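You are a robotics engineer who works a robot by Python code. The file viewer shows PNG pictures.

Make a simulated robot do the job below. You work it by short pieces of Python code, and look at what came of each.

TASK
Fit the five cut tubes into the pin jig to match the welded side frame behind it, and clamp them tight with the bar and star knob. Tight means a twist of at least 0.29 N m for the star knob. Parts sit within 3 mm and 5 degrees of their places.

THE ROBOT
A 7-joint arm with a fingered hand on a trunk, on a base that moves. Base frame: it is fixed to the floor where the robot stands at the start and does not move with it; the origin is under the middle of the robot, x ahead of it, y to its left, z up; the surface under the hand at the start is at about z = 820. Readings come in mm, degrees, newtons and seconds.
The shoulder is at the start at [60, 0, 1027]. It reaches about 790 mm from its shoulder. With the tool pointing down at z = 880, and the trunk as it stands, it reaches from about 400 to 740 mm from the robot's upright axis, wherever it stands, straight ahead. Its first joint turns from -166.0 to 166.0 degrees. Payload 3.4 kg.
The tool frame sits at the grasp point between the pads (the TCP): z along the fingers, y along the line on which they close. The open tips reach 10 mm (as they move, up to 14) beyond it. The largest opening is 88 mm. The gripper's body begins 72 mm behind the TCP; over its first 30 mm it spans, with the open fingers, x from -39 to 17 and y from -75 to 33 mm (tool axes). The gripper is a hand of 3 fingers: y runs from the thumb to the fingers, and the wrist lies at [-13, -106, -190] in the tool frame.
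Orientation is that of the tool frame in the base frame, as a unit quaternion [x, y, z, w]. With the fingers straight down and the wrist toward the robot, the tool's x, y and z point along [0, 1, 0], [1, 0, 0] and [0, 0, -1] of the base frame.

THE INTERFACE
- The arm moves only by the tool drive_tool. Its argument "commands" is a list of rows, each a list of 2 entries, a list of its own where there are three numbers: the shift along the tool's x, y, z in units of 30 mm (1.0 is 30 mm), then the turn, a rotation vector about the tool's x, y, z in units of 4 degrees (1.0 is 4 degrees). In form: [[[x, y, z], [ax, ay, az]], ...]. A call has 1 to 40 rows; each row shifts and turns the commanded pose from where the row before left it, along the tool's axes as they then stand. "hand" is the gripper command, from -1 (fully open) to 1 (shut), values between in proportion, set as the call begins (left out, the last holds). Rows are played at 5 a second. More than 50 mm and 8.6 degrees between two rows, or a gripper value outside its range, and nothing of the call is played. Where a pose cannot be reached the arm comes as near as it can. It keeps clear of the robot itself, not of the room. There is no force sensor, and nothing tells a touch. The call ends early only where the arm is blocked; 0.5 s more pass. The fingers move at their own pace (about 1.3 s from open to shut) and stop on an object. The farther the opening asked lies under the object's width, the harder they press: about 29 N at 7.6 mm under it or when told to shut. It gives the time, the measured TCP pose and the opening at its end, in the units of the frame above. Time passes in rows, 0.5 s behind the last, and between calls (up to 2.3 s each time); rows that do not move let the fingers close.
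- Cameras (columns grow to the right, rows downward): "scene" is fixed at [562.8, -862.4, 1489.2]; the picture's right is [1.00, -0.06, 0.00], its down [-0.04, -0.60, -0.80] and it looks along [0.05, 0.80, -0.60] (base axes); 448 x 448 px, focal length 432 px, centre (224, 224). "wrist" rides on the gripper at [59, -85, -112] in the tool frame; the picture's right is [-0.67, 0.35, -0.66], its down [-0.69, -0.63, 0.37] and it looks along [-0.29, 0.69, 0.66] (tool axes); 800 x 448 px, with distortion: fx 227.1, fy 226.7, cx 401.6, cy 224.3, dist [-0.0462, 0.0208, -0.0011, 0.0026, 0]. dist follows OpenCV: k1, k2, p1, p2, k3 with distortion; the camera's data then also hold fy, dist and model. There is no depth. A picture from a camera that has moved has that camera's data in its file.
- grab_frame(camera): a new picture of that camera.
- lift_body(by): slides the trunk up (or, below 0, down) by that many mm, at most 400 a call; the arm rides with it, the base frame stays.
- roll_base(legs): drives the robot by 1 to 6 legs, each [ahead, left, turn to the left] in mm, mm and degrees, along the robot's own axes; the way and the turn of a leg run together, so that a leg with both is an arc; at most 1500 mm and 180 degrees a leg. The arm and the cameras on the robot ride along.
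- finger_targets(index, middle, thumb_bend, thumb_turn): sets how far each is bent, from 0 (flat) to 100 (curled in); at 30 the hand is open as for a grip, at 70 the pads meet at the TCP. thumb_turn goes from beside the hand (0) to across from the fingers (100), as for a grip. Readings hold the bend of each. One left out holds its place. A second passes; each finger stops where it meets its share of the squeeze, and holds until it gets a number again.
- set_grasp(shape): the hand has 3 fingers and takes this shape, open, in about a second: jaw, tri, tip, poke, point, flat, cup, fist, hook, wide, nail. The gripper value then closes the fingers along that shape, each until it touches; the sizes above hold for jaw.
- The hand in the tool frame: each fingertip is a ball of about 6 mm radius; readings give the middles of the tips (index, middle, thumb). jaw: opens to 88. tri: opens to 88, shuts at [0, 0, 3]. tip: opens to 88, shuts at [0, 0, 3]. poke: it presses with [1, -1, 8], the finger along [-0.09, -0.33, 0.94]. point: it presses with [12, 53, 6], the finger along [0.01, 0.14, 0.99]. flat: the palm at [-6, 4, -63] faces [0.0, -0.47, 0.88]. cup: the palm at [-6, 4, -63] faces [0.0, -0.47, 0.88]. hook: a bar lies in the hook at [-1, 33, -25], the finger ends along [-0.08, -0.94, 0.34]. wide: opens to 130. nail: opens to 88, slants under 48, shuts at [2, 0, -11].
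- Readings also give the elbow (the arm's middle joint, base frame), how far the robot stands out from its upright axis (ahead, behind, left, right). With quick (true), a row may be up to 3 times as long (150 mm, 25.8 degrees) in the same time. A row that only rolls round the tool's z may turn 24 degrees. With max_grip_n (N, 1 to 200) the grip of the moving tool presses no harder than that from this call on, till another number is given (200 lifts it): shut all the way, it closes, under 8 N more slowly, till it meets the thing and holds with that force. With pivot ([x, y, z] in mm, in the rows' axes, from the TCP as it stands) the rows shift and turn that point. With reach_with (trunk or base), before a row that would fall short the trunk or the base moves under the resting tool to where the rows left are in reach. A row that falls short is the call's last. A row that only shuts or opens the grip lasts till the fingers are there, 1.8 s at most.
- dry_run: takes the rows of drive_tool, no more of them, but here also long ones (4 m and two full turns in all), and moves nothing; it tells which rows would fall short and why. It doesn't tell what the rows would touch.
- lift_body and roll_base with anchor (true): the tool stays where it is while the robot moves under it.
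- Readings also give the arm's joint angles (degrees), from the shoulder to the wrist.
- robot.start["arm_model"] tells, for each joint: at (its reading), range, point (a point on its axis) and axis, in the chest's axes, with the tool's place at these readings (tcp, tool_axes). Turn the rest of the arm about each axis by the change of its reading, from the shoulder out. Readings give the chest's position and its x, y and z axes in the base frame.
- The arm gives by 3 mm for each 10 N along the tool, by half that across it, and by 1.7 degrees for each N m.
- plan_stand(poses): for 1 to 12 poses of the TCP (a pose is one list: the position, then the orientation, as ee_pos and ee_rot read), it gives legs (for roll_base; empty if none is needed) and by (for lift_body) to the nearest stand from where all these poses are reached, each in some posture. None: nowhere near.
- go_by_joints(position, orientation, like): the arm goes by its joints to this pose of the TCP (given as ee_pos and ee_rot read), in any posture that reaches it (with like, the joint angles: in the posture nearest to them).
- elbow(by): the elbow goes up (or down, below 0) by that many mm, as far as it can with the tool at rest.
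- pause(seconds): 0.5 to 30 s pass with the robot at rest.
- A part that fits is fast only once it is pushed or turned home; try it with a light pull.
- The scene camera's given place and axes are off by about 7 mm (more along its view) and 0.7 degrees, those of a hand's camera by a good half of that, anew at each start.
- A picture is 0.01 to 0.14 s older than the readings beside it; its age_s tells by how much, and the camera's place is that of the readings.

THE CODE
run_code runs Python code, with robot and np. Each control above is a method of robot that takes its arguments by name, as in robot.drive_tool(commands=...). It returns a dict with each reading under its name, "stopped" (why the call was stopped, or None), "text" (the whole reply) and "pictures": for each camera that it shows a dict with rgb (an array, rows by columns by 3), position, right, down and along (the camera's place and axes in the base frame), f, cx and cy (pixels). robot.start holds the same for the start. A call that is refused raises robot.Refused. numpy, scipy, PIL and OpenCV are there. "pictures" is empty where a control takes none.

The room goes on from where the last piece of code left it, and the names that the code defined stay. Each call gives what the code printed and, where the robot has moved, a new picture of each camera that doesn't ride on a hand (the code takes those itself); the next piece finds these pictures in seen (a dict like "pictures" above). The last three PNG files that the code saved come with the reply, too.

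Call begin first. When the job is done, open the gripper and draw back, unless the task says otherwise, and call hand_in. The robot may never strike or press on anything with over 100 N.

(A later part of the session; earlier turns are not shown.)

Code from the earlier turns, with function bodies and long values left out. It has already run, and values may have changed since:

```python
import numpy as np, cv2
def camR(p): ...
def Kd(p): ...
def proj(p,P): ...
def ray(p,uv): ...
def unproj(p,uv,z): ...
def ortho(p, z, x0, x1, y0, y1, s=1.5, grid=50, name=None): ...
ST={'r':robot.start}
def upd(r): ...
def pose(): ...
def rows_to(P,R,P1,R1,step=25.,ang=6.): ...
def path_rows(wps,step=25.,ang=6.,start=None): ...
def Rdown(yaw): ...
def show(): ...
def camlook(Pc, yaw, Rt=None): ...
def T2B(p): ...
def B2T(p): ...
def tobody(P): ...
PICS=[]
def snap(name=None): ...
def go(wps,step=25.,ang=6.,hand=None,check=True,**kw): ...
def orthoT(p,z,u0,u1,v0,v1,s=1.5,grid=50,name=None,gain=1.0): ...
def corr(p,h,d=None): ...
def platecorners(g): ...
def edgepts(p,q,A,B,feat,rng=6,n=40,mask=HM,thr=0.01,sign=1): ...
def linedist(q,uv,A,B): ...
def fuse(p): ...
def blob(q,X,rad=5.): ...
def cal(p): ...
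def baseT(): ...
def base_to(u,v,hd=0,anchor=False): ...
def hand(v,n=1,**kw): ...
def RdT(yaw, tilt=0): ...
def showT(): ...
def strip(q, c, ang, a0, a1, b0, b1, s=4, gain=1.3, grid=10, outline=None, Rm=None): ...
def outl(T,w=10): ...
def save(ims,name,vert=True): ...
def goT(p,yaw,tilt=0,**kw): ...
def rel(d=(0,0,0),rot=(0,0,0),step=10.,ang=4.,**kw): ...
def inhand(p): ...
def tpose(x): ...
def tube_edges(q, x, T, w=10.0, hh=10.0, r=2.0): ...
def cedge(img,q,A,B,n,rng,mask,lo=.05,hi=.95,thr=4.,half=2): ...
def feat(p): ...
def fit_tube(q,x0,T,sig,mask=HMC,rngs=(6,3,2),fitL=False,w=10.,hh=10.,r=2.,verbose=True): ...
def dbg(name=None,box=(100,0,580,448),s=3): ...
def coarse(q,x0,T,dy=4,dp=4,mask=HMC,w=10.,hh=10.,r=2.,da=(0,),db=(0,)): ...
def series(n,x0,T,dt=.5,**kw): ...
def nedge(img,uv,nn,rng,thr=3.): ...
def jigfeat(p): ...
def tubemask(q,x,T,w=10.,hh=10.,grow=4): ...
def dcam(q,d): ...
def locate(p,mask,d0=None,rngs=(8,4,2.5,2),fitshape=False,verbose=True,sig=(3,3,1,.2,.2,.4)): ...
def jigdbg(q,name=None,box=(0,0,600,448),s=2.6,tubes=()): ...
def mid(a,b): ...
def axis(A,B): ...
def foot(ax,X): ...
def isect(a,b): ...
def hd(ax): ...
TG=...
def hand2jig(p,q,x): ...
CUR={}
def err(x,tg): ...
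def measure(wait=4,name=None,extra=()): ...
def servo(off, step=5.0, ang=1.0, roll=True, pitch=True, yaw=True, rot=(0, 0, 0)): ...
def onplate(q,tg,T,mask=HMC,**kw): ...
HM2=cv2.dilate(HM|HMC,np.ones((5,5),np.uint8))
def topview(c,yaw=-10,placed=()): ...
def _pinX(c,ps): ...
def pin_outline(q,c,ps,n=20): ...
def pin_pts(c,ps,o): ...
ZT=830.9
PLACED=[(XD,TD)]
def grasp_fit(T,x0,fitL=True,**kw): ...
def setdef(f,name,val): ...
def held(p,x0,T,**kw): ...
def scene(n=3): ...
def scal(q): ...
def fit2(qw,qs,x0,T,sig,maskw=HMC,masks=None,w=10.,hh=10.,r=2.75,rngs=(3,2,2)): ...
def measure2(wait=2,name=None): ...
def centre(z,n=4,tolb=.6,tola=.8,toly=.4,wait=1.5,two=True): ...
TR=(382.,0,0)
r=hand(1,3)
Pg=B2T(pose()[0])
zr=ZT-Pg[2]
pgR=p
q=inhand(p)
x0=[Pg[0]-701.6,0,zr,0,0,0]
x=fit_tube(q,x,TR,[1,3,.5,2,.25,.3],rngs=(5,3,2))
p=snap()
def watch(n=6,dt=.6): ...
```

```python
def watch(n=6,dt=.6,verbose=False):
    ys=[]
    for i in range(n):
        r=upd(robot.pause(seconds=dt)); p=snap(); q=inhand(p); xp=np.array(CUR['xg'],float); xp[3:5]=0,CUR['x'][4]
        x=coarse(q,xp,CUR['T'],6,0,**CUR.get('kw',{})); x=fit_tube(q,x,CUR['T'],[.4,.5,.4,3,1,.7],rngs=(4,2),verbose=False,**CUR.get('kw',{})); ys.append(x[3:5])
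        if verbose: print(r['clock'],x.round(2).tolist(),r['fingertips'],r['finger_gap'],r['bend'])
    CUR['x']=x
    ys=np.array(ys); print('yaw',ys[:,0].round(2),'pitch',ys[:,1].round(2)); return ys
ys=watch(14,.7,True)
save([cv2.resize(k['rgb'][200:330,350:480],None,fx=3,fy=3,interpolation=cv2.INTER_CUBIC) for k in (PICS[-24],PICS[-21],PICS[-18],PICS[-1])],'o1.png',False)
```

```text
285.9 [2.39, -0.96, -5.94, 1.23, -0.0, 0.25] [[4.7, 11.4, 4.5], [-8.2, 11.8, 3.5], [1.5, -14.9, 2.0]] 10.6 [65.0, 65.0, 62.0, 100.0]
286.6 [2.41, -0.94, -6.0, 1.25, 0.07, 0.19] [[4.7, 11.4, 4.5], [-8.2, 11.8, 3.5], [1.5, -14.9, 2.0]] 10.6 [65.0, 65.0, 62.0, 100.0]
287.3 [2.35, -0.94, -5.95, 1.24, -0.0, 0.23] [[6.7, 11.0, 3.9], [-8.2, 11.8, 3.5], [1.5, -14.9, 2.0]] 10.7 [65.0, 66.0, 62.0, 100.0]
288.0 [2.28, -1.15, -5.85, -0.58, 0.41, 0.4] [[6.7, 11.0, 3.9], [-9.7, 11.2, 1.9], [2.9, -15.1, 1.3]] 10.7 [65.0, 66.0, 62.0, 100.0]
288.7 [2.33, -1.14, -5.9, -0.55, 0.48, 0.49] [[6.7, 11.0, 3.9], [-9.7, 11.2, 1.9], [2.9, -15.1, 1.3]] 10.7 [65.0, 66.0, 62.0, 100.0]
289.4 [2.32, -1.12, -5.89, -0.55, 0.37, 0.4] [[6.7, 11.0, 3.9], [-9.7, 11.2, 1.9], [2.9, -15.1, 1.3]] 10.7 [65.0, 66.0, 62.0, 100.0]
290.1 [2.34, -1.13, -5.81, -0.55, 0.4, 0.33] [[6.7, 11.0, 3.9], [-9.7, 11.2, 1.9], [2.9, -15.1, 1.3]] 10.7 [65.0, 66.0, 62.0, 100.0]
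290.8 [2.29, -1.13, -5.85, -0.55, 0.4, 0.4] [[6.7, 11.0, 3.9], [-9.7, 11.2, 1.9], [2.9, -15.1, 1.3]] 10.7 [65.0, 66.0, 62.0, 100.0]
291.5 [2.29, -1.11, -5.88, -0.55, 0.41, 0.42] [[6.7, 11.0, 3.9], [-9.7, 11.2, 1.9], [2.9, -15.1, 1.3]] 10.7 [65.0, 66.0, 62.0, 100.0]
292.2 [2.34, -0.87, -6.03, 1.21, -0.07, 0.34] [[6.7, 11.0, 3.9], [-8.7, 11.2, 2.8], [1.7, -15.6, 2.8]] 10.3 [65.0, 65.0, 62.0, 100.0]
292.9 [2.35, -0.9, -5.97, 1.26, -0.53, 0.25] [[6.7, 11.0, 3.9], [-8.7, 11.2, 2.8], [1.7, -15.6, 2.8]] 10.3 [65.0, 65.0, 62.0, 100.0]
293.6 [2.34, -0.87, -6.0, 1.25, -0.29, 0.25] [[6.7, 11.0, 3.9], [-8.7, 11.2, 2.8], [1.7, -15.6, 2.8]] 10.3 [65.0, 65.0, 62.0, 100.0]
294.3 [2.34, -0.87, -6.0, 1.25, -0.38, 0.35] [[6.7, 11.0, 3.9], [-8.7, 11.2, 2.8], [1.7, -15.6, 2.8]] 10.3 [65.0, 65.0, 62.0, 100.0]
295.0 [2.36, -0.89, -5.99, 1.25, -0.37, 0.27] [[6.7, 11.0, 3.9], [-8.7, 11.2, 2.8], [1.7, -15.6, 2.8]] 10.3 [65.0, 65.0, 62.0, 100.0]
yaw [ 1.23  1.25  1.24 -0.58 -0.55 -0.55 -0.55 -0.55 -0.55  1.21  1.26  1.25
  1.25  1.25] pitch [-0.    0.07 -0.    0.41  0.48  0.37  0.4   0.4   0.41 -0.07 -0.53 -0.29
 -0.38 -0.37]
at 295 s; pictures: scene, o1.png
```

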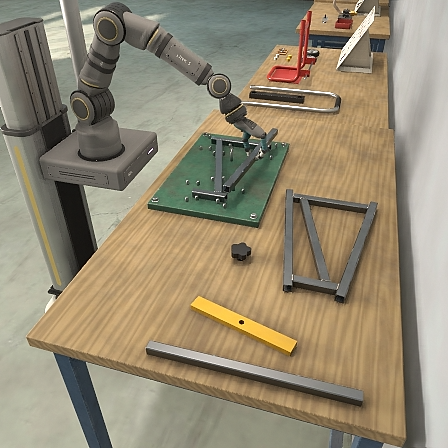

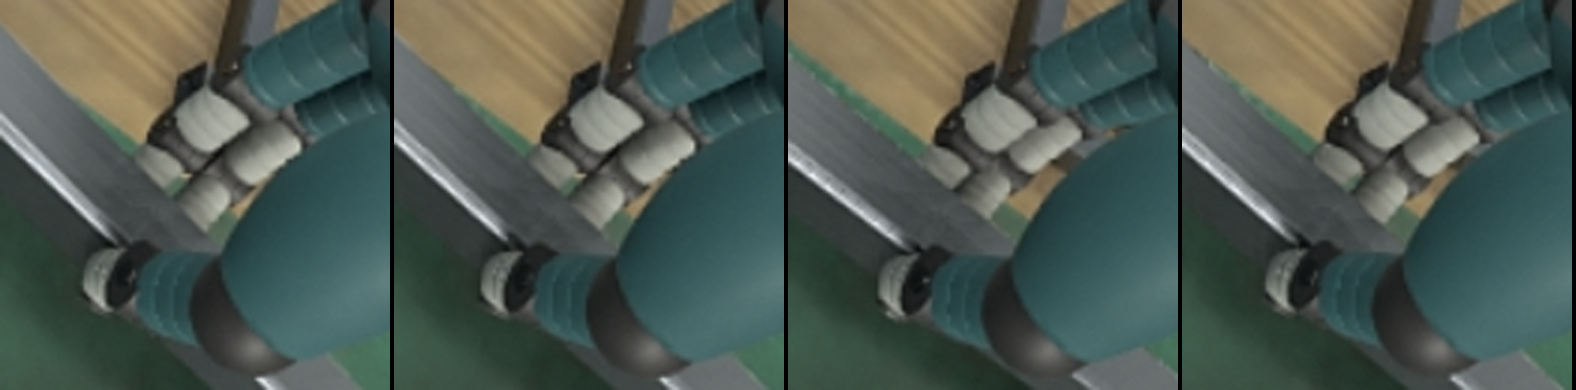

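```python
measure(.5); xj=CUR['xj'].copy(); xj[3]-=CUR['x'][3]-0.2; CUR['xj']=xj
servo([0,3,29],step=3,ang=.2,roll=False); showT()
hand(1,2,max_grip_n=18)
ys=watch(12,.8,True)
```

```text
tube [2.33, -0.88, -5.98, 1.25, -0.38, 0.35, 382.0] n [30, 33, 0, 3, 7, 7] med 0.31
  d [-1.06  0.08 -0.18 -0.06  0.08 -0.1 ] npins 3 med 0.19 | err a,b,z,yaw,pitch,roll [4.37, -0.63, 48.37, 1.46, -0.2, 0.24]
T [601.  492.4 884.8] yaw -9.64 zax [-0.003 -0.003 -1.   ] gap 10.2 J [9.2, 23.4, 12.2, 104.3, -35.5, 19.4, 40.6] trunk 111.0
299.0 [2.38, -0.92, -6.17, 2.77, -1.74, 0.1] [[7.7, 11.3, 3.8], [-9.0, 13.1, 3.3], [2.7, -15.7, 2.3]] 11.6 [65.0, 64.0, 62.0, 100.0]
299.8 [2.32, -1.06, -5.97, 2.8, -2.69, 0.18] [[7.7, 11.3, 3.8], [-9.0, 13.1, 3.3], [2.7, -15.7, 2.3]] 11.6 [65.0, 64.0, 62.0, 100.0]
300.6 [2.31, -1.0, -6.06, 2.77, -2.8, 0.19] [[7.7, 11.3, 3.8], [-9.0, 13.1, 3.3], [2.7, -15.7, 2.3]] 11.6 [65.0, 64.0, 62.0, 100.0]
301.4 [2.45, -0.95, -5.99, 2.48, -1.89, 0.02] [[7.7, 11.3, 3.8], [-9.0, 13.1, 3.3], [2.7, -15.7, 2.3]] 11.6 [65.0, 64.0, 62.0, 100.0]
302.2 [2.29, -1.02, -6.06, 2.78, -2.69, 0.22] [[7.7, 11.3, 3.8], [-9.0, 13.1, 3.3], [2.7, -15.7, 2.3]] 11.6 [65.0, 64.0, 62.0, 100.0]
303.0 [2.33, -1.05, -6.0, 2.78, -2.64, 0.16] [[7.7, 11.3, 3.8], [-9.0, 13.1, 3.3], [2.7, -15.7, 2.3]] 11.6 [65.0, 64.0, 62.0, 100.0]
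303.8 [2.7, -1.51, -5.2, 7.11, -1.57, -0.07] [[10.4, 9.9, 3.2], [-9.0, 13.1, 3.3], [0.4, -15.9, 3.0]] 11.6 [65.0, 63.0, 62.0, 100.0]
304.6 [2.51, -0.39, -5.47, -3.23, -0.07, 0.01] [[4.5, 8.5, 3.6], [-10.3, 12.3, 2.5], [-1.0, -16.7, 2.9]] 11.6 [67.0, 65.0, 61.0, 100.0]
305.4 [2.42, -0.25, -5.1, -3.15, -0.32, -0.0] [[2.7, 12.1, 4.1], [-8.2, 10.9, 1.6], [4.6, -14.9, 2.6]] 11.5 [63.0, 67.0, 63.0, 99.0]
306.2 [2.36, -1.03, -6.33, -5.46, -2.05, 0.61] [[6.2, 12.2, 4.3], [-8.0, 11.3, 3.2], [1.2, -15.1, 2.8]] 11.5 [63.0, 65.0, 63.0, 100.0]
307.0 [2.59, -1.48, -5.52, 5.28, -1.45, 0.08] [[6.2, 10.2, 3.9], [-8.5, 13.1, 2.8], [-1.0, -16.2, 3.2]] 10.7 [65.0, 64.0, 62.0, 100.0]
307.8 [2.6, -2.11, -5.81, 3.45, -3.51, 0.08] [[6.2, 10.2, 3.9], [-9.4, 11.9, 2.6], [0.8, -16.5, 3.3]] 10.7 [65.0, 64.0, 62.0, 100.0]
yaw [ 2.77  2.8   2.77  2.48  2.78  2.78  7.11 -3.23 -3.15 -5.46  5.28  3.45] pitch [-1.74 -2.69 -2.8  -1.89 -2.69 -2.64 -1.57 -0.07 -0.32 -2.05 -1.45 -3.51]
at 308 s; pictures: scene
```

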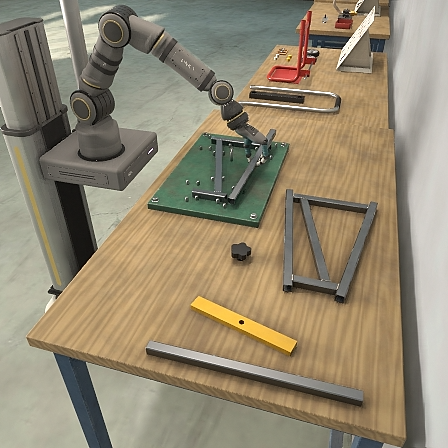

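```python
rel([0,0,15],step=8,hand=1.0,max_grip_n=200); showT()
ys=watch(10,.8,True)
measure(.5,'o1.png')
```

```text
T [601.5 492.8 901.2] yaw -9.74 zax [ 0.002 -0.001 -1.   ] gap 8.8 J [11.0, 21.9, 14.4, 103.0, -32.9, 22.1, 37.6] trunk 111.0
309.5 [2.16, -1.53, -6.86, -6.49, -3.1, 0.45] [[4.9, 10.8, 4.3], [-10.1, 10.0, 2.5], [3.1, -15.9, 3.3]] 8.8 [64.0, 66.0, 62.0, 100.0]
310.3 [2.17, -1.45, -6.92, -5.56, -3.43, 0.31] [[4.9, 10.8, 4.3], [-10.1, 10.0, 2.5], [1.5, -15.4, 3.0]] 8.3 [64.0, 66.0, 62.0, 100.0]
311.1 [2.27, -1.35, -6.55, 3.48, -4.27, 0.2] [[4.9, 10.8, 4.3], [-10.4, 11.8, 2.6], [-1.5, -15.5, 2.5]] 8.2 [65.0, 64.0, 62.0, 100.0]
311.9 [2.46, -0.49, -5.46, -3.26, -3.35, 0.21] [[4.4, 8.5, 3.8], [-9.9, 13.0, 4.0], [-4.4, -15.0, 2.2]] 7.9 [66.0, 63.0, 62.0, 100.0]
312.7 [2.25, -1.87, -6.81, 2.92, -4.42, 0.27] [[4.5, 9.9, 4.0], [-9.2, 10.8, 2.2], [-1.2, -15.2, 3.6]] 7.4 [65.0, 65.0, 62.0, 100.0]
313.5 [2.19, -1.83, -6.99, 1.84, -4.34, 0.35] [[4.5, 9.9, 4.0], [-9.2, 10.8, 2.2], [0.2, -15.1, 3.4]] 7.4 [65.0, 65.0, 62.0, 100.0]
314.3 [2.06, -2.13, -7.23, -3.37, -4.62, 0.22] [[4.5, 9.9, 4.0], [-7.5, 10.0, 3.1], [3.0, -16.1, 2.6]] 7.8 [65.0, 67.0, 62.0, 100.0]
315.1 [2.06, -2.17, -7.25, -3.58, -4.51, 0.41] [[4.5, 9.9, 4.0], [-7.5, 10.0, 3.1], [3.0, -16.1, 2.6]] 7.8 [65.0, 67.0, 62.0, 100.0]
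315.9 [2.1, -1.98, -7.18, -1.67, -4.66, 0.32] [[4.5, 9.9, 4.0], [-7.6, 11.0, 3.2], [0.9, -15.9, 3.7]] 7.7 [65.0, 66.0, 62.0, 100.0]
316.7 [2.08, -2.0, -7.19, -1.65, -4.87, 0.39] [[4.5, 9.9, 4.0], [-7.6, 11.0, 3.2], [0.9, -15.9, 3.7]] 7.7 [65.0, 66.0, 62.0, 100.0]
yaw [-6.49 -5.56  3.48 -3.26  2.92  1.84 -3.37 -3.58 -1.67 -1.65] pitch [-3.1  -3.43 -4.27 -3.35 -4.42 -4.34 -4.62 -4.51 -4.66 -4.87]
tube [2.14, -2.07, -7.04, -1.63, -4.91, 0.36, 382.0] n [33, 32, 0, 0, 7, 7] med 0.34
  d [-0.62  0.86 -0.46 -0.16  0.14 -0.06] npins 4 med 0.22 | err a,b,z,yaw,pitch,roll [0.05, 3.09, 44.44, -1.86, -4.65, 0.32]
at 317 s; pictures: scene, o1.png
```

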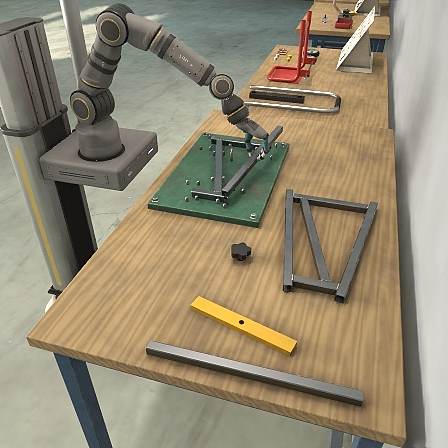

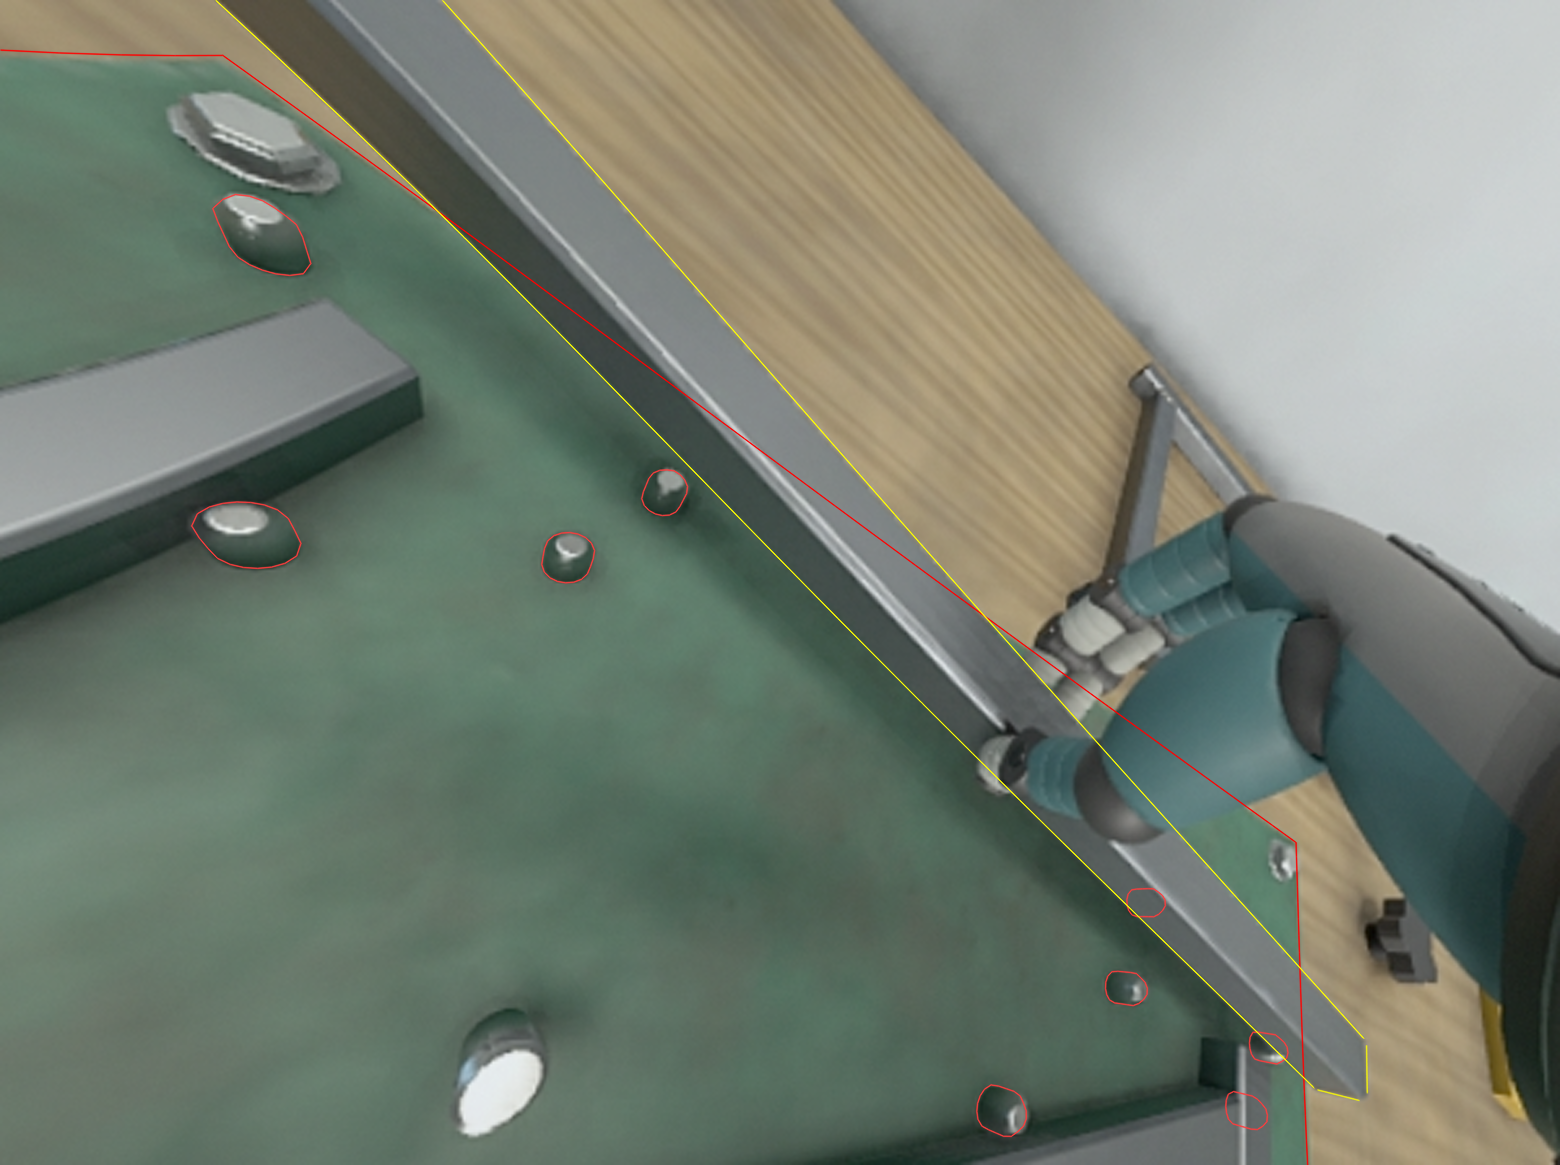

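```python
xj=CUR['xj'].copy(); xj[3]-=CUR['x'][3]; CUR['xj']=xj
servo([0,-20,28],step=3,ang=.6,roll=False); showT()
CUR['xg'][:3]=[2.2,-1.8,-7.1]
ys=watch(1,.5,True); measure(0)
xj=CUR['xj'].copy(); xj[3]-=CUR['x'][3]; CUR['xj']=xj
servo([0,-20,19.5],step=2,ang=.3,roll=False); showT()
ys=watch(2,.5,True); measure(0,'o1.png')
```

```text
T [579.3 500.1 882.3] yaw -9.68 zax [-0.012 -0.083 -0.996] gap 8.0 J [1.4, 19.8, 6.6, 109.3, -44.1, 20.8, 50.0] trunk 111.0
320.1 [2.21, -1.71, -6.89, 5.41, -6.06, -0.28] [[5.5, 9.5, 4.2], [-9.2, 12.5, 3.9], [-2.2, -14.7, 2.9]] 8.0 [65.0, 64.0, 62.0, 100.0]
yaw [5.41] pitch [-6.06]
tube [2.25, -1.75, -6.83, 5.43, -6.08, -0.31, 382.0] n [34, 30, 0, 0, 7, 7] med 0.3
  d [-0.64  0.27 -0.24  0.06 -0.01  0.11] npins 1 med 0.08 | err a,b,z,yaw,pitch,roll [-1.3, -18.95, 26.62, 5.36, -1.35, -0.66]
T [577.3 497.3 877.9] yaw -9.57 zax [-0.011 -0.1   -0.995] gap 8.0 J [-0.9, 20.2, 4.5, 110.0, -47.3, 20.4, 53.3] trunk 111.0
322.0 [2.19, -1.37, -7.01, 2.92, -5.97, -0.08] [[5.5, 9.5, 4.2], [-9.0, 12.2, 3.0], [0.0, -14.7, 3.1]] 8.0 [65.0, 65.0, 62.0, 100.0]
322.5 [2.19, -1.37, -6.98, 2.92, -5.97, -0.07] [[5.5, 9.5, 4.2], [-9.0, 12.2, 3.0], [0.0, -14.7, 3.1]] 8.0 [65.0, 65.0, 62.0, 100.0]
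yaw [2.92 2.92] pitch [-5.97 -5.97]
tube [2.19, -1.36, -7.0, 2.91, -5.97, -0.08, 382.0] n [34, 32, 0, 0, 7, 7] med 0.32
  d [-0.67  0.67 -0.35  0.1  -0.02  0.05] npins 0 med 0.03 | err a,b,z,yaw,pitch,roll [0.59, -21.18, 20.61, 2.92, -0.22, -0.15]
at 322 s; pictures: scene, o1.png
```

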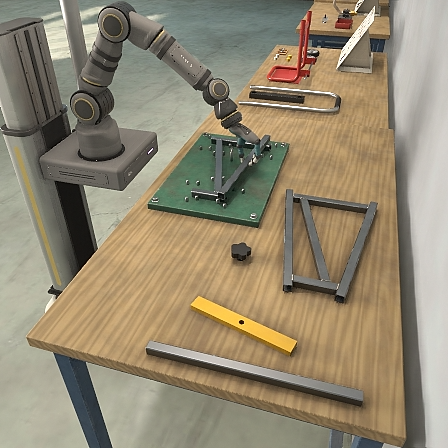

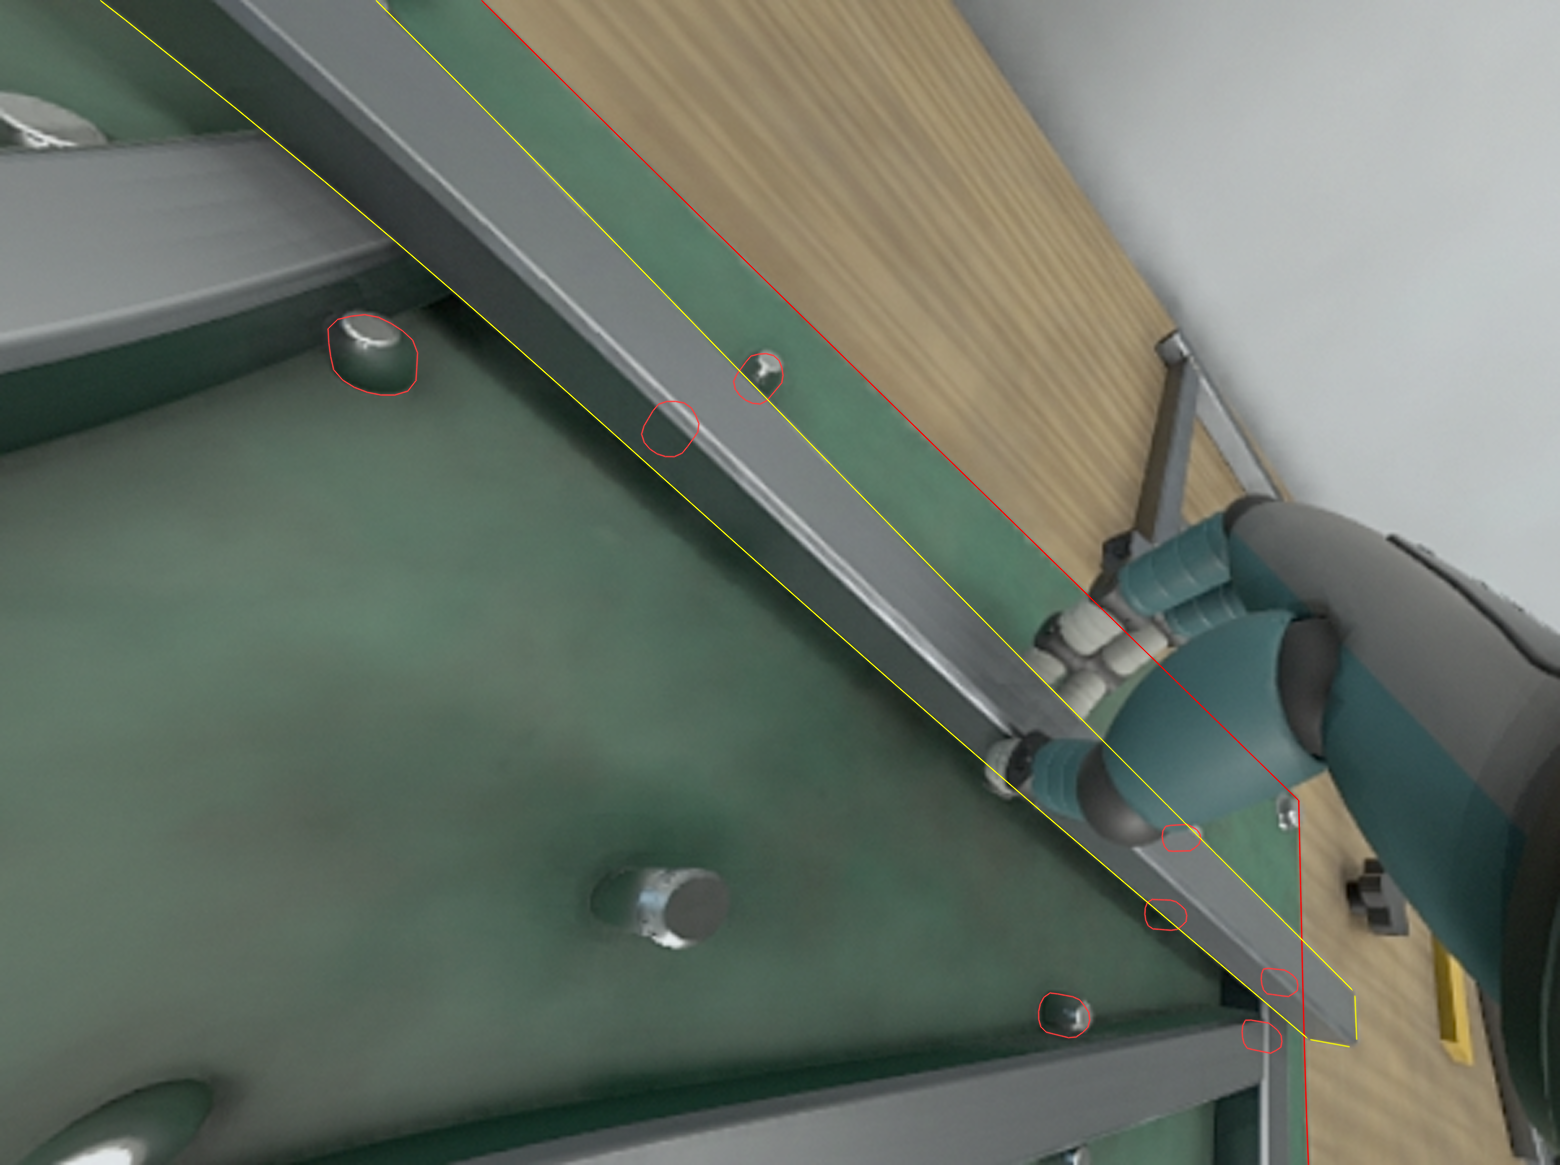

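```python
eb=tpose(TG['F'])[1][:,1]
rel(-6*eb+[0,0,1],step=2); rel([0,0,-2.5],step=1); 
hand(0.1,3); showT()
rel([0,0,35],step=8)
P=B2T(pose()[0]); goT([P[0],P[1],P[2]+10],-7,ang=3); showT()
p=snap('w.png')
x0=TG['F'].copy(); x0[:3]+=-27*eb+[0,0,20]; x0[3]+=2
q0=dcam(cal(p),CUR['d']); xr=coarse(q0,x0,TR,5,0,mask=HM2,da=(-2,0,2),db=(-4,-2,0,2,4))
m=HM2|tubemask(q0,xr,TR)
for xx,TT in PLACED: m=m|tubemask(q0,xx,TT)
q,d=locate(p,m,CUR['d']); xr=fit_tube(q,xr,TR,[3,3,.1,2,.05,.05],mask=HM2,rngs=(5,3,2)); print(err(xr,TG['F']).round(2))
jigdbg(q,'o1.png',tubes=[(xr,TR)]+PLACED)
```

```text
T [571.9 497.5 874.6] yaw -9.53 zax [-0.019 -0.104 -0.994] gap 40.1 J [-1.5, 19.8, 3.9, 111.2, -48.2, 20.0, 54.2] trunk 111.0
T [572.1 499.3 921. ] yaw -7.38 zax [ 0.005 -0.007 -1.   ] gap 40.1 J [11.6, 14.1, 14.5, 110.1, -25.9, 21.2, 30.2] trunk 111.0
jig d [-0.17  0.48 -2.03 -0.36  0.13 -0.04] edges [(0, 9), (1, 17), (2, 7)] pins ['fA2', 'D1'] med 0.18 
tube [568.56, 497.6, 868.94, -98.91, 0.0, -0.0, 382.0] n [33, 29, 7, 7, 7, 7] med 0.51
[ -0.14 -27.55  19.99   0.61   0.    -0.  ]
at 329 s; pictures: scene, w.png, o1.png
```

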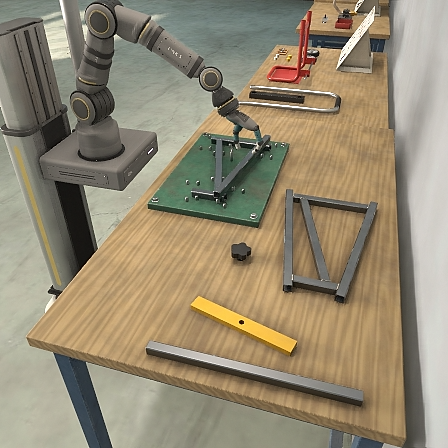

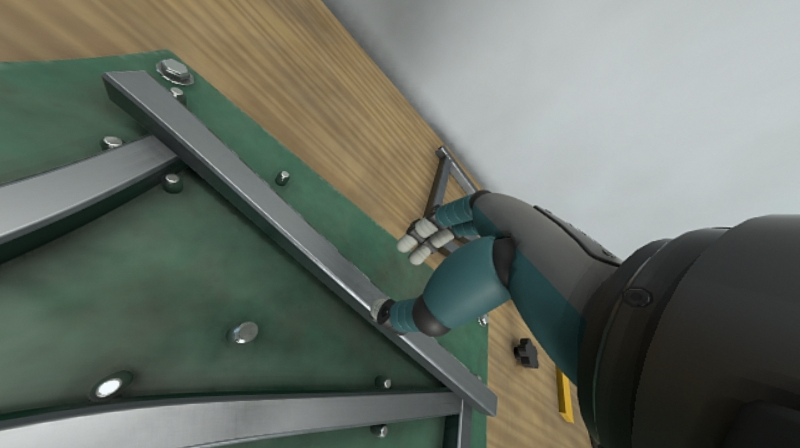

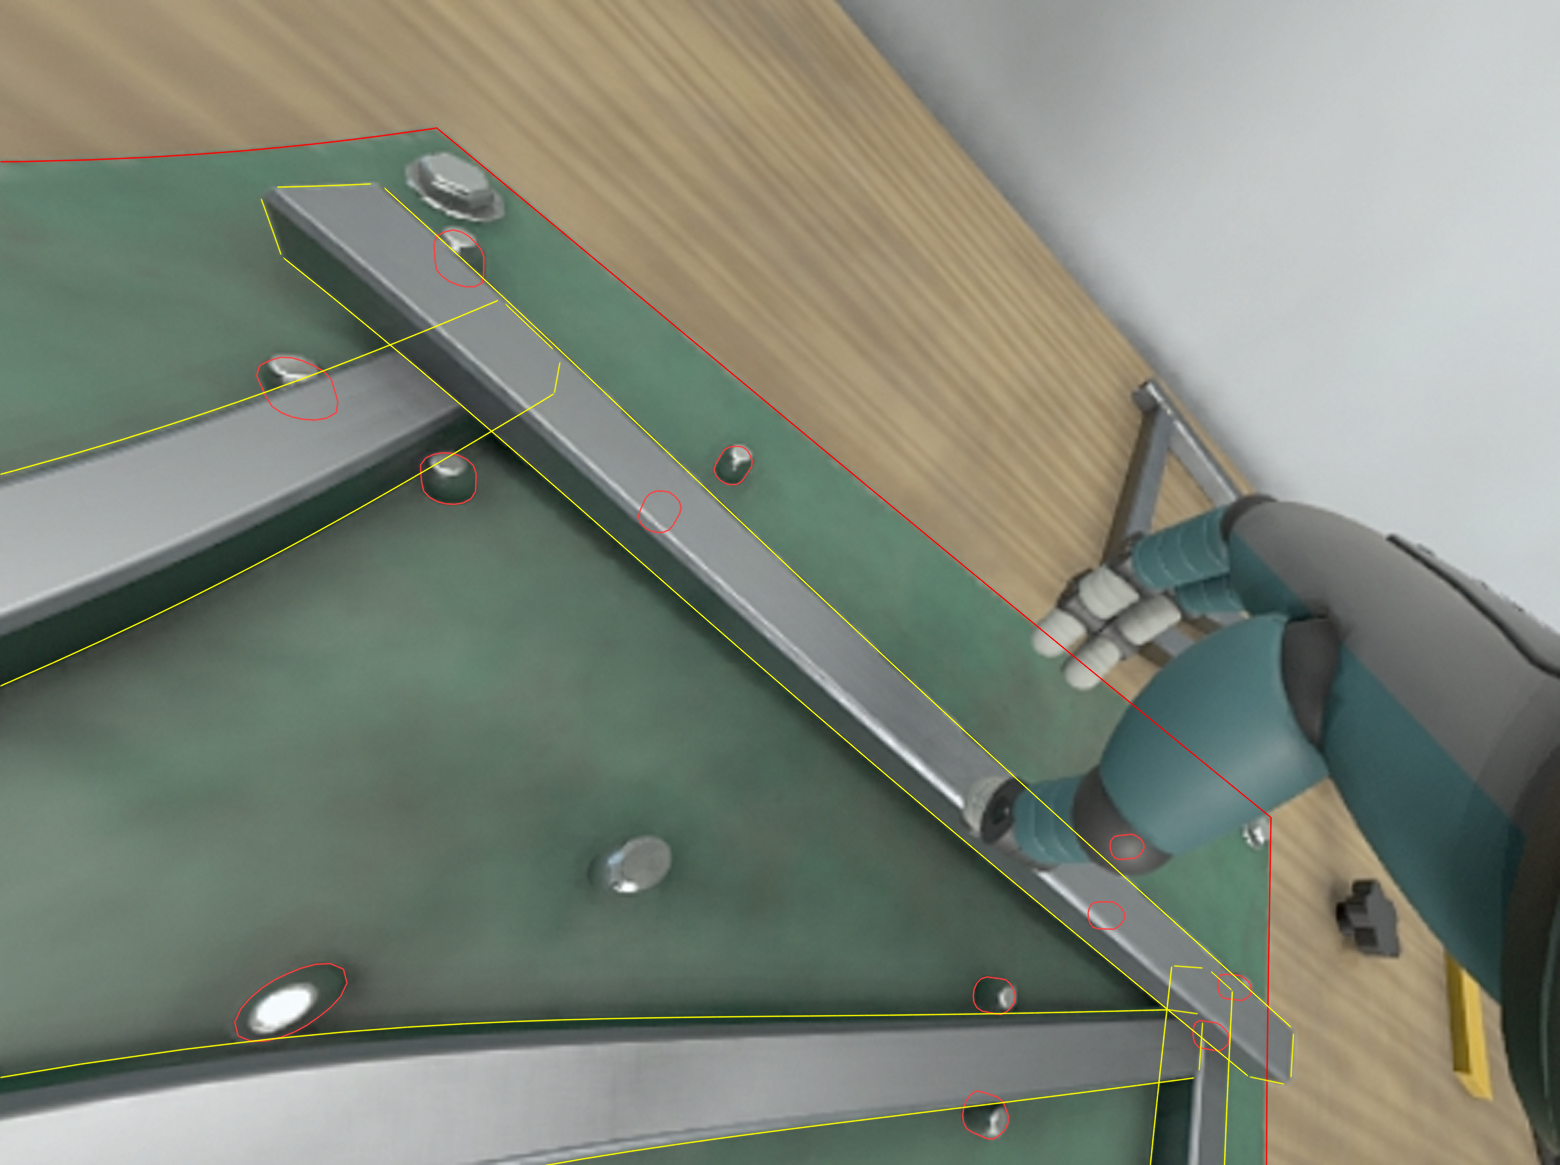

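```python
c,R=tpose(xr); Pj=c-R[:,0]*1.0
dd=CUR['d'][:3]*[1,1,0]
goT([Pj[0]-dd[0],Pj[1]-dd[1],890],xr[3]+90,step=10); goT([Pj[0]-dd[0],Pj[1]-dd[1],871.5],xr[3]+90,step=6); showT()
r=hand(0.35,2); print(r['bend'],r['fingertips'],r['finger_gap'])
r=upd(robot.finger_targets(index=64,middle=64,thumb_bend=64)); print(r['text'])
r=upd(robot.pause(seconds=1)); print(r['bend'],r['fingertips'],r['finger_gap'])
p=snap(); q=inhand(p); x0=[1,0,-2.5,0,0,0]
x=coarse(q,x0,TR,3,0,db=(-1,0,1)); x=fit_tube(q,x,TR,[1.5,3,1,2,.25,.3],rngs=(5,3,2)); dbg('o1.png',box=(0,0,600,448),s=2.4)
CUR.update(xg=x.copy(),x=x.copy())
```

```text
T [569.8 496.9 872.8] yaw -8.97 zax [ 0.001  0.004 -1.   ] gap 40.1 J [6.1, 18.8, 8.7, 113.0, -37.9, 14.6, 44.5] trunk 111.0
[57.0, 57.0, 58.0, 100.0] [[4.8, 20.7, 3.0], [-9.3, 20.5, 3.4], [0.3, -21.5, 1.9]] 27.2
clock: 333.3
ee_pos: [706.2, 270.9, 872.9]
ee_rot: [0.862, 0.507, 0.002, -0.001]
finger_gap: 13.2
shape: fingers
bend: [64.0, 64.0, 65.0, 100.0]
fingertips: [[4.3, 12.5, 3.2], [-10.1, 13.1, 3.1], [-0.4, -14.3, 3.1]]
joint angles: [6.2, 18.8, 8.7, 113.0, -37.8, 14.6, 44.4]
elbow: [361.3, 379.7, 1240.4]
trunk travel left (down, up): [-479.0, 111.0]
robot x, y, heading: [201.4, 444.1, -19.8]
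stands out: [582.0, 267.0, 264.0, 267.0]
chest position: [198.3, 446.5, 1006.1]
chest axes: [[0.941, -0.3385, 0.0001], [0.3385, 0.941, -0.0006], [0.0001, 0.0006, 1.0]]
[64.0, 64.0, 65.0, 100.0] [[4.3, 12.5, 3.2], [-10.1, 13.1, 3.1], [-0.4, -14.3, 3.1]] 13.1
tube [1.89, 0.03, -1.95, 0.49, 0.04, -0.01, 382.0] n [33, 30, 0, 1, 7, 7] med 0.28
at 334 s; pictures: scene, o1.png
```

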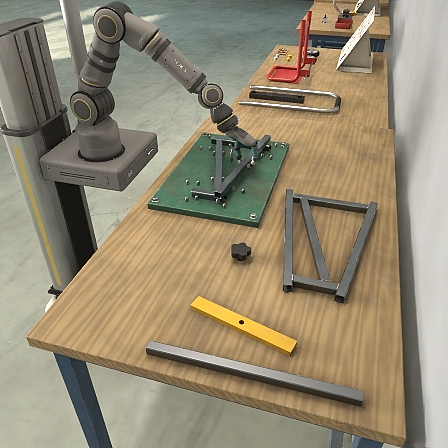

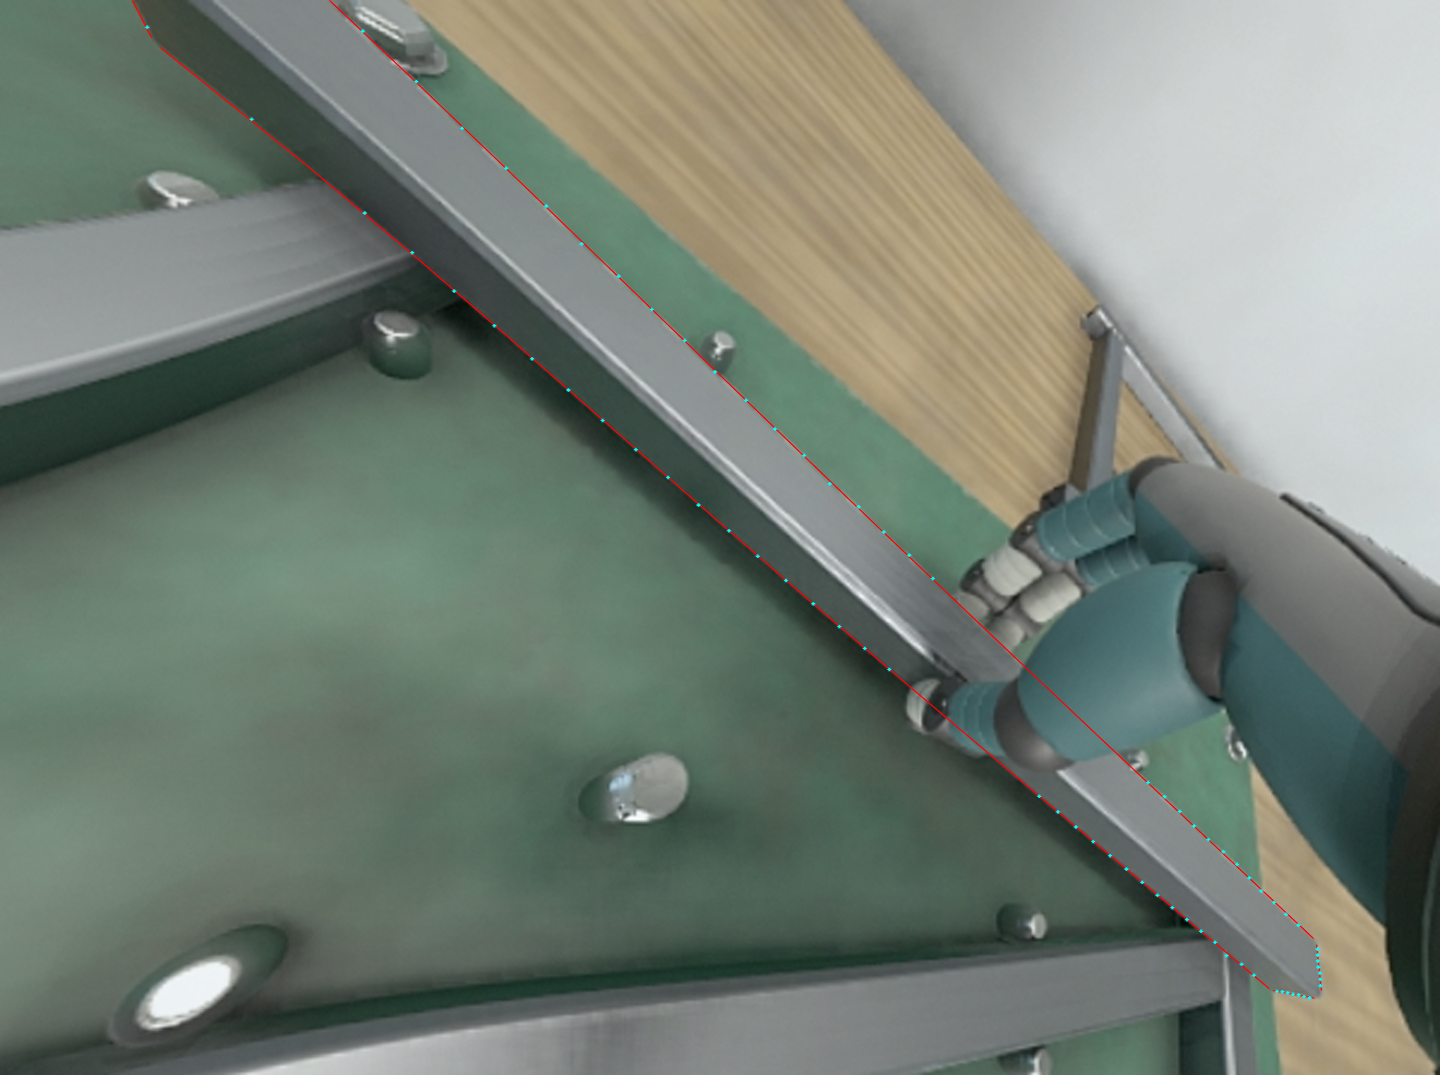

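```python
rel([0,0,8],step=2); showT(); print(ST['r']['shape'])
ys=watch(8,.7,True)
```

```text
T [572.1 498.2 879.4] yaw -8.97 zax [ 0.001  0.004 -1.   ] gap 13.4 J [7.2, 18.1, 10.1, 112.4, -36.3, 15.9, 42.7] trunk 111.0
fingers
336.4 [1.95, -0.33, -2.4, -2.54, 0.07, 0.17] [[4.3, 12.5, 3.2], [-10.3, 12.4, 3.4], [0.6, -15.0, 2.6]] 13.4 [64.0, 64.0, 65.0, 100.0]
337.1 [1.94, -0.34, -2.4, -2.54, 0.1, 0.12] [[4.3, 12.5, 3.2], [-10.3, 12.4, 3.4], [0.6, -15.0, 2.6]] 13.4 [64.0, 64.0, 65.0, 100.0]
337.8 [1.94, -0.34, -2.41, -2.54, 0.1, 0.12] [[4.3, 12.5, 3.2], [-10.3, 12.4, 3.4], [0.6, -15.0, 2.6]] 13.4 [64.0, 64.0, 65.0, 100.0]
338.5 [1.94, -0.33, -2.4, -2.54, 0.09, 0.12] [[4.3, 12.5, 3.2], [-10.3, 12.4, 3.4], [0.6, -15.0, 2.6]] 13.4 [64.0, 64.0, 65.0, 100.0]
339.2 [1.94, -0.33, -2.4, -2.55, 0.09, 0.13] [[4.3, 12.5, 3.2], [-10.3, 12.4, 3.4], [0.6, -15.0, 2.6]] 13.4 [64.0, 64.0, 65.0, 100.0]
339.9 [1.95, -0.34, -2.4, -2.55, 0.09, 0.13] [[4.3, 12.5, 3.2], [-10.3, 12.4, 3.4], [0.6, -15.0, 2.6]] 13.4 [64.0, 64.0, 65.0, 100.0]
340.6 [1.96, -0.34, -2.39, -2.54, 0.08, 0.12] [[4.3, 12.5, 3.2], [-10.3, 12.4, 3.4], [0.6, -15.0, 2.6]] 13.4 [64.0, 64.0, 65.0, 100.0]
341.3 [1.94, -0.33, -2.4, -2.55, 0.08, 0.15] [[4.3, 12.5, 3.2], [-10.3, 12.4, 3.4], [0.6, -15.0, 2.6]] 13.4 [64.0, 64.0, 65.0, 100.0]
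yaw [-2.54 -2.54 -2.54 -2.54 -2.55 -2.55 -2.54 -2.55] pitch [0.07 0.1  0.1  0.09 0.09 0.09 0.08 0.08]
at 341 s; pictures: scene
```

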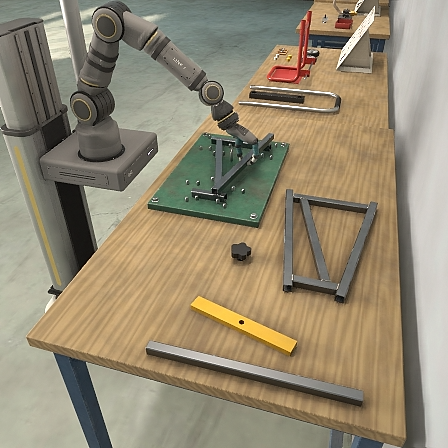

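```python
CUR['xg'][:3]=[1.9,-.3,-2.4]
measure(0)
servo([0,3,27],step=3,ang=.3,roll=False); measure(2)
servo([0,3,16],step=2,ang=.3,roll=False); measure(1.5,'o1.png'); showT()
```

```text
tube [1.94, -0.31, -2.45, -2.55, 0.09, 0.15, 382.0] n [32, 31, 0, 3, 7, 7] med 0.26
  d [-1.09  0.2  -0.48  0.04 -0.02  0.03] npins 1 med 0.04 | err a,b,z,yaw,pitch,roll [0.0, -24.99, 27.52, -1.93, -0.18, 0.25]
tube [1.8, -0.39, -2.44, -2.66, 0.14, 0.11, 382.0] n [32, 31, 0, 3, 7, 7] med 0.26
  d [-1.68 -0.14 -0.54  0.08 -0.11 -0.1 ] npins 2 med 0.18 | err a,b,z,yaw,pitch,roll [-0.28, 0.64, 27.46, -0.61, -0.04, 0.22]
tube [1.88, -0.37, -2.57, -2.73, 0.16, 0.14, 382.0] n [34, 31, 0, 3, 7, 7] med 0.24
  d [-1.42 -0.73 -0.65  0.14 -0.22  0.06] npins 2 med 0.20 | err a,b,z,yaw,pitch,roll [0.44, 3.81, 14.18, -0.09, -0.08, 0.32]
T [600.7 494.  866.3] yaw -6.97 zax [ 0.001  0.002 -1.   ] gap 13.4 J [9.7, 25.3, 11.9, 104.9, -34.6, 16.0, 37.2] trunk 111.0
at 349 s; pictures: scene, o1.png
```

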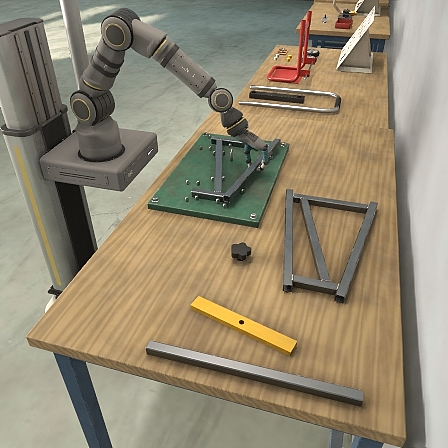

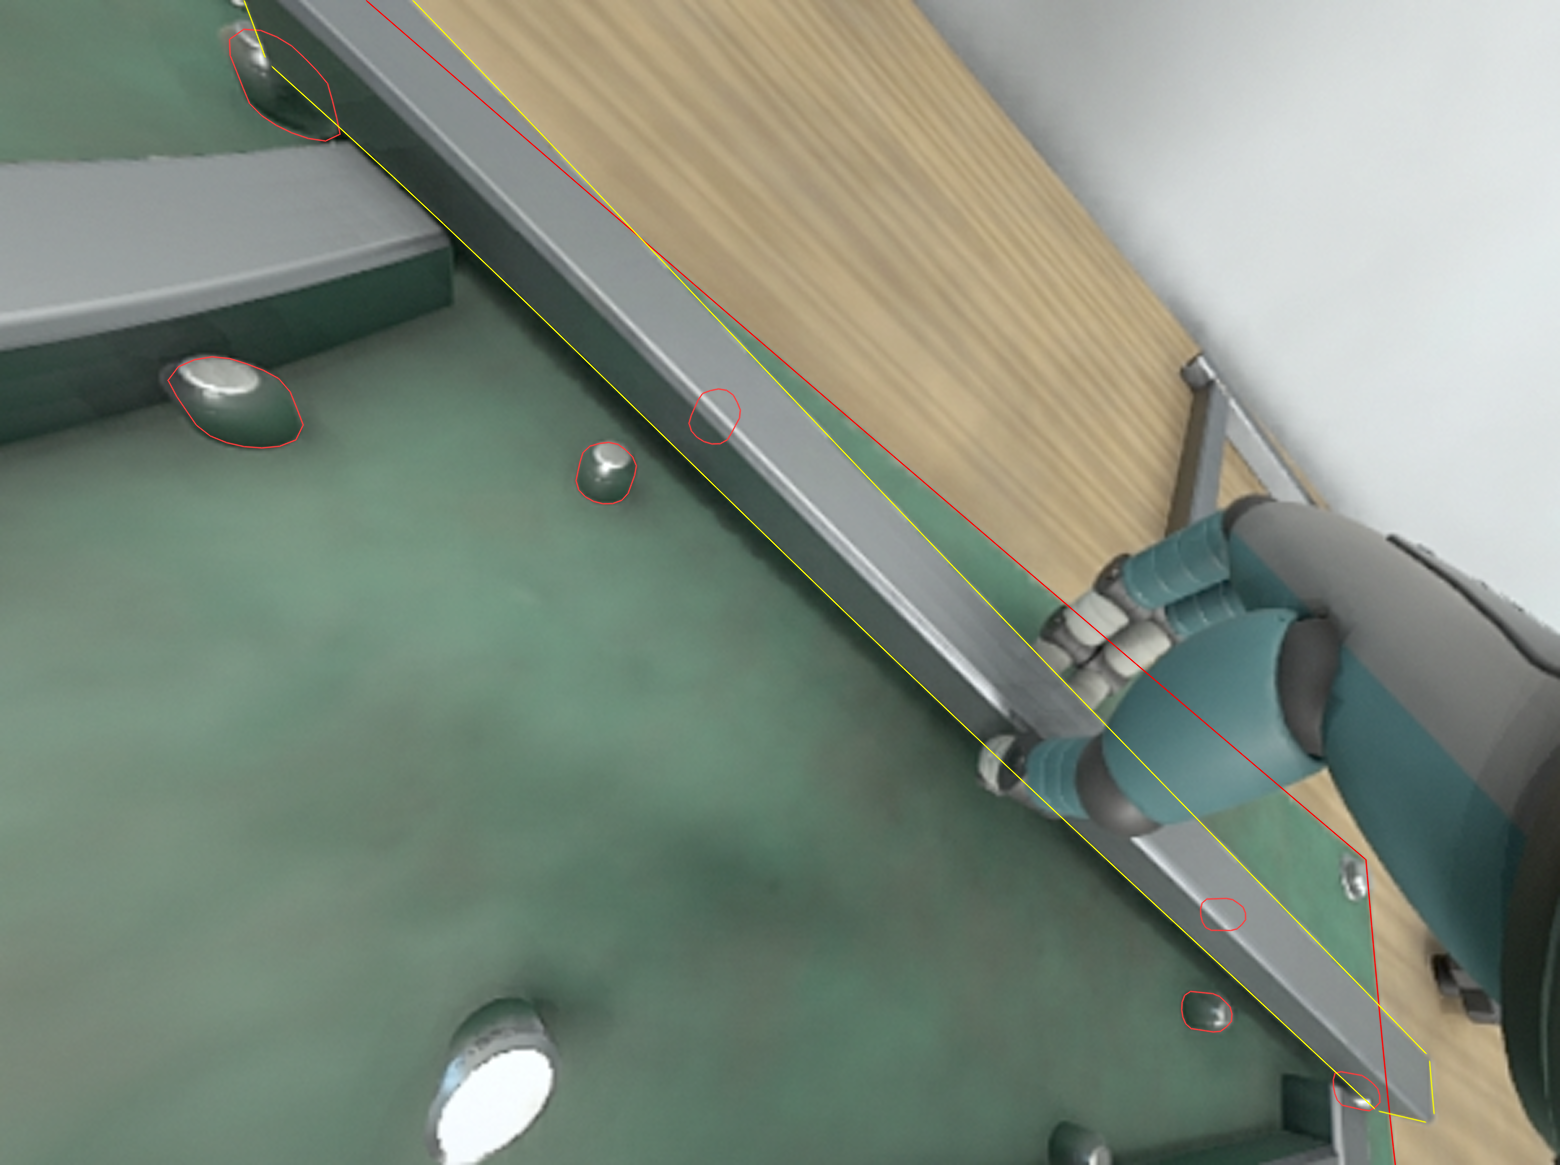

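```python
if centre(14.5,two=False,toly=.3,tola=1.0,wait=1):
    servo([0,0,7],step=1.5,ang=.2,roll=False); measure(1,'o1.png'); showT()
```

```text
tube [1.87, -0.39, -2.62, -3.38, 0.13, 0.18, 382.0] n [33, 32, 0, 3, 7, 7] med 0.28
  d [-1.54 -0.75 -0.18  0.18 -0.31 -0.06] npins 2 med 0.17 | err a,b,z,yaw,pitch,roll [0.46, -1.24, 14.54, -0.3, -0.08, 0.42]
tube [1.88, -0.43, -2.49, -3.03, 0.13, -0.01, 382.0] n [33, 31, 0, 3, 7, 7] med 0.29
  d [-3.13 -0.29  0.19  0.15 -0.36 -0.03] npins 2 med 0.14 | err a,b,z,yaw,pitch,roll [0.34, 0.08, 15.16, 0.05, -0.09, 0.34]
tube [1.87, -0.56, -2.52, -3.04, -2.24, -0.17, 382.0] n [30, 31, 0, 0, 7, 5] med 0.27
  d [-2.76  0.56 -0.41  0.18 -0.28  0.05] npins 1 med 0.07 | err a,b,z,yaw,pitch,roll [0.05, 0.23, 7.12, 0.07, -2.01, 0.31]
T [598.8 493.5 859.1] yaw -6.46 zax [ 0.004 -0.008 -1.   ] gap 13.4 J [7.5, 25.4, 9.6, 106.1, -36.2, 14.4, 39.0] trunk 111.0
at 355 s; pictures: scene, o1.png
```

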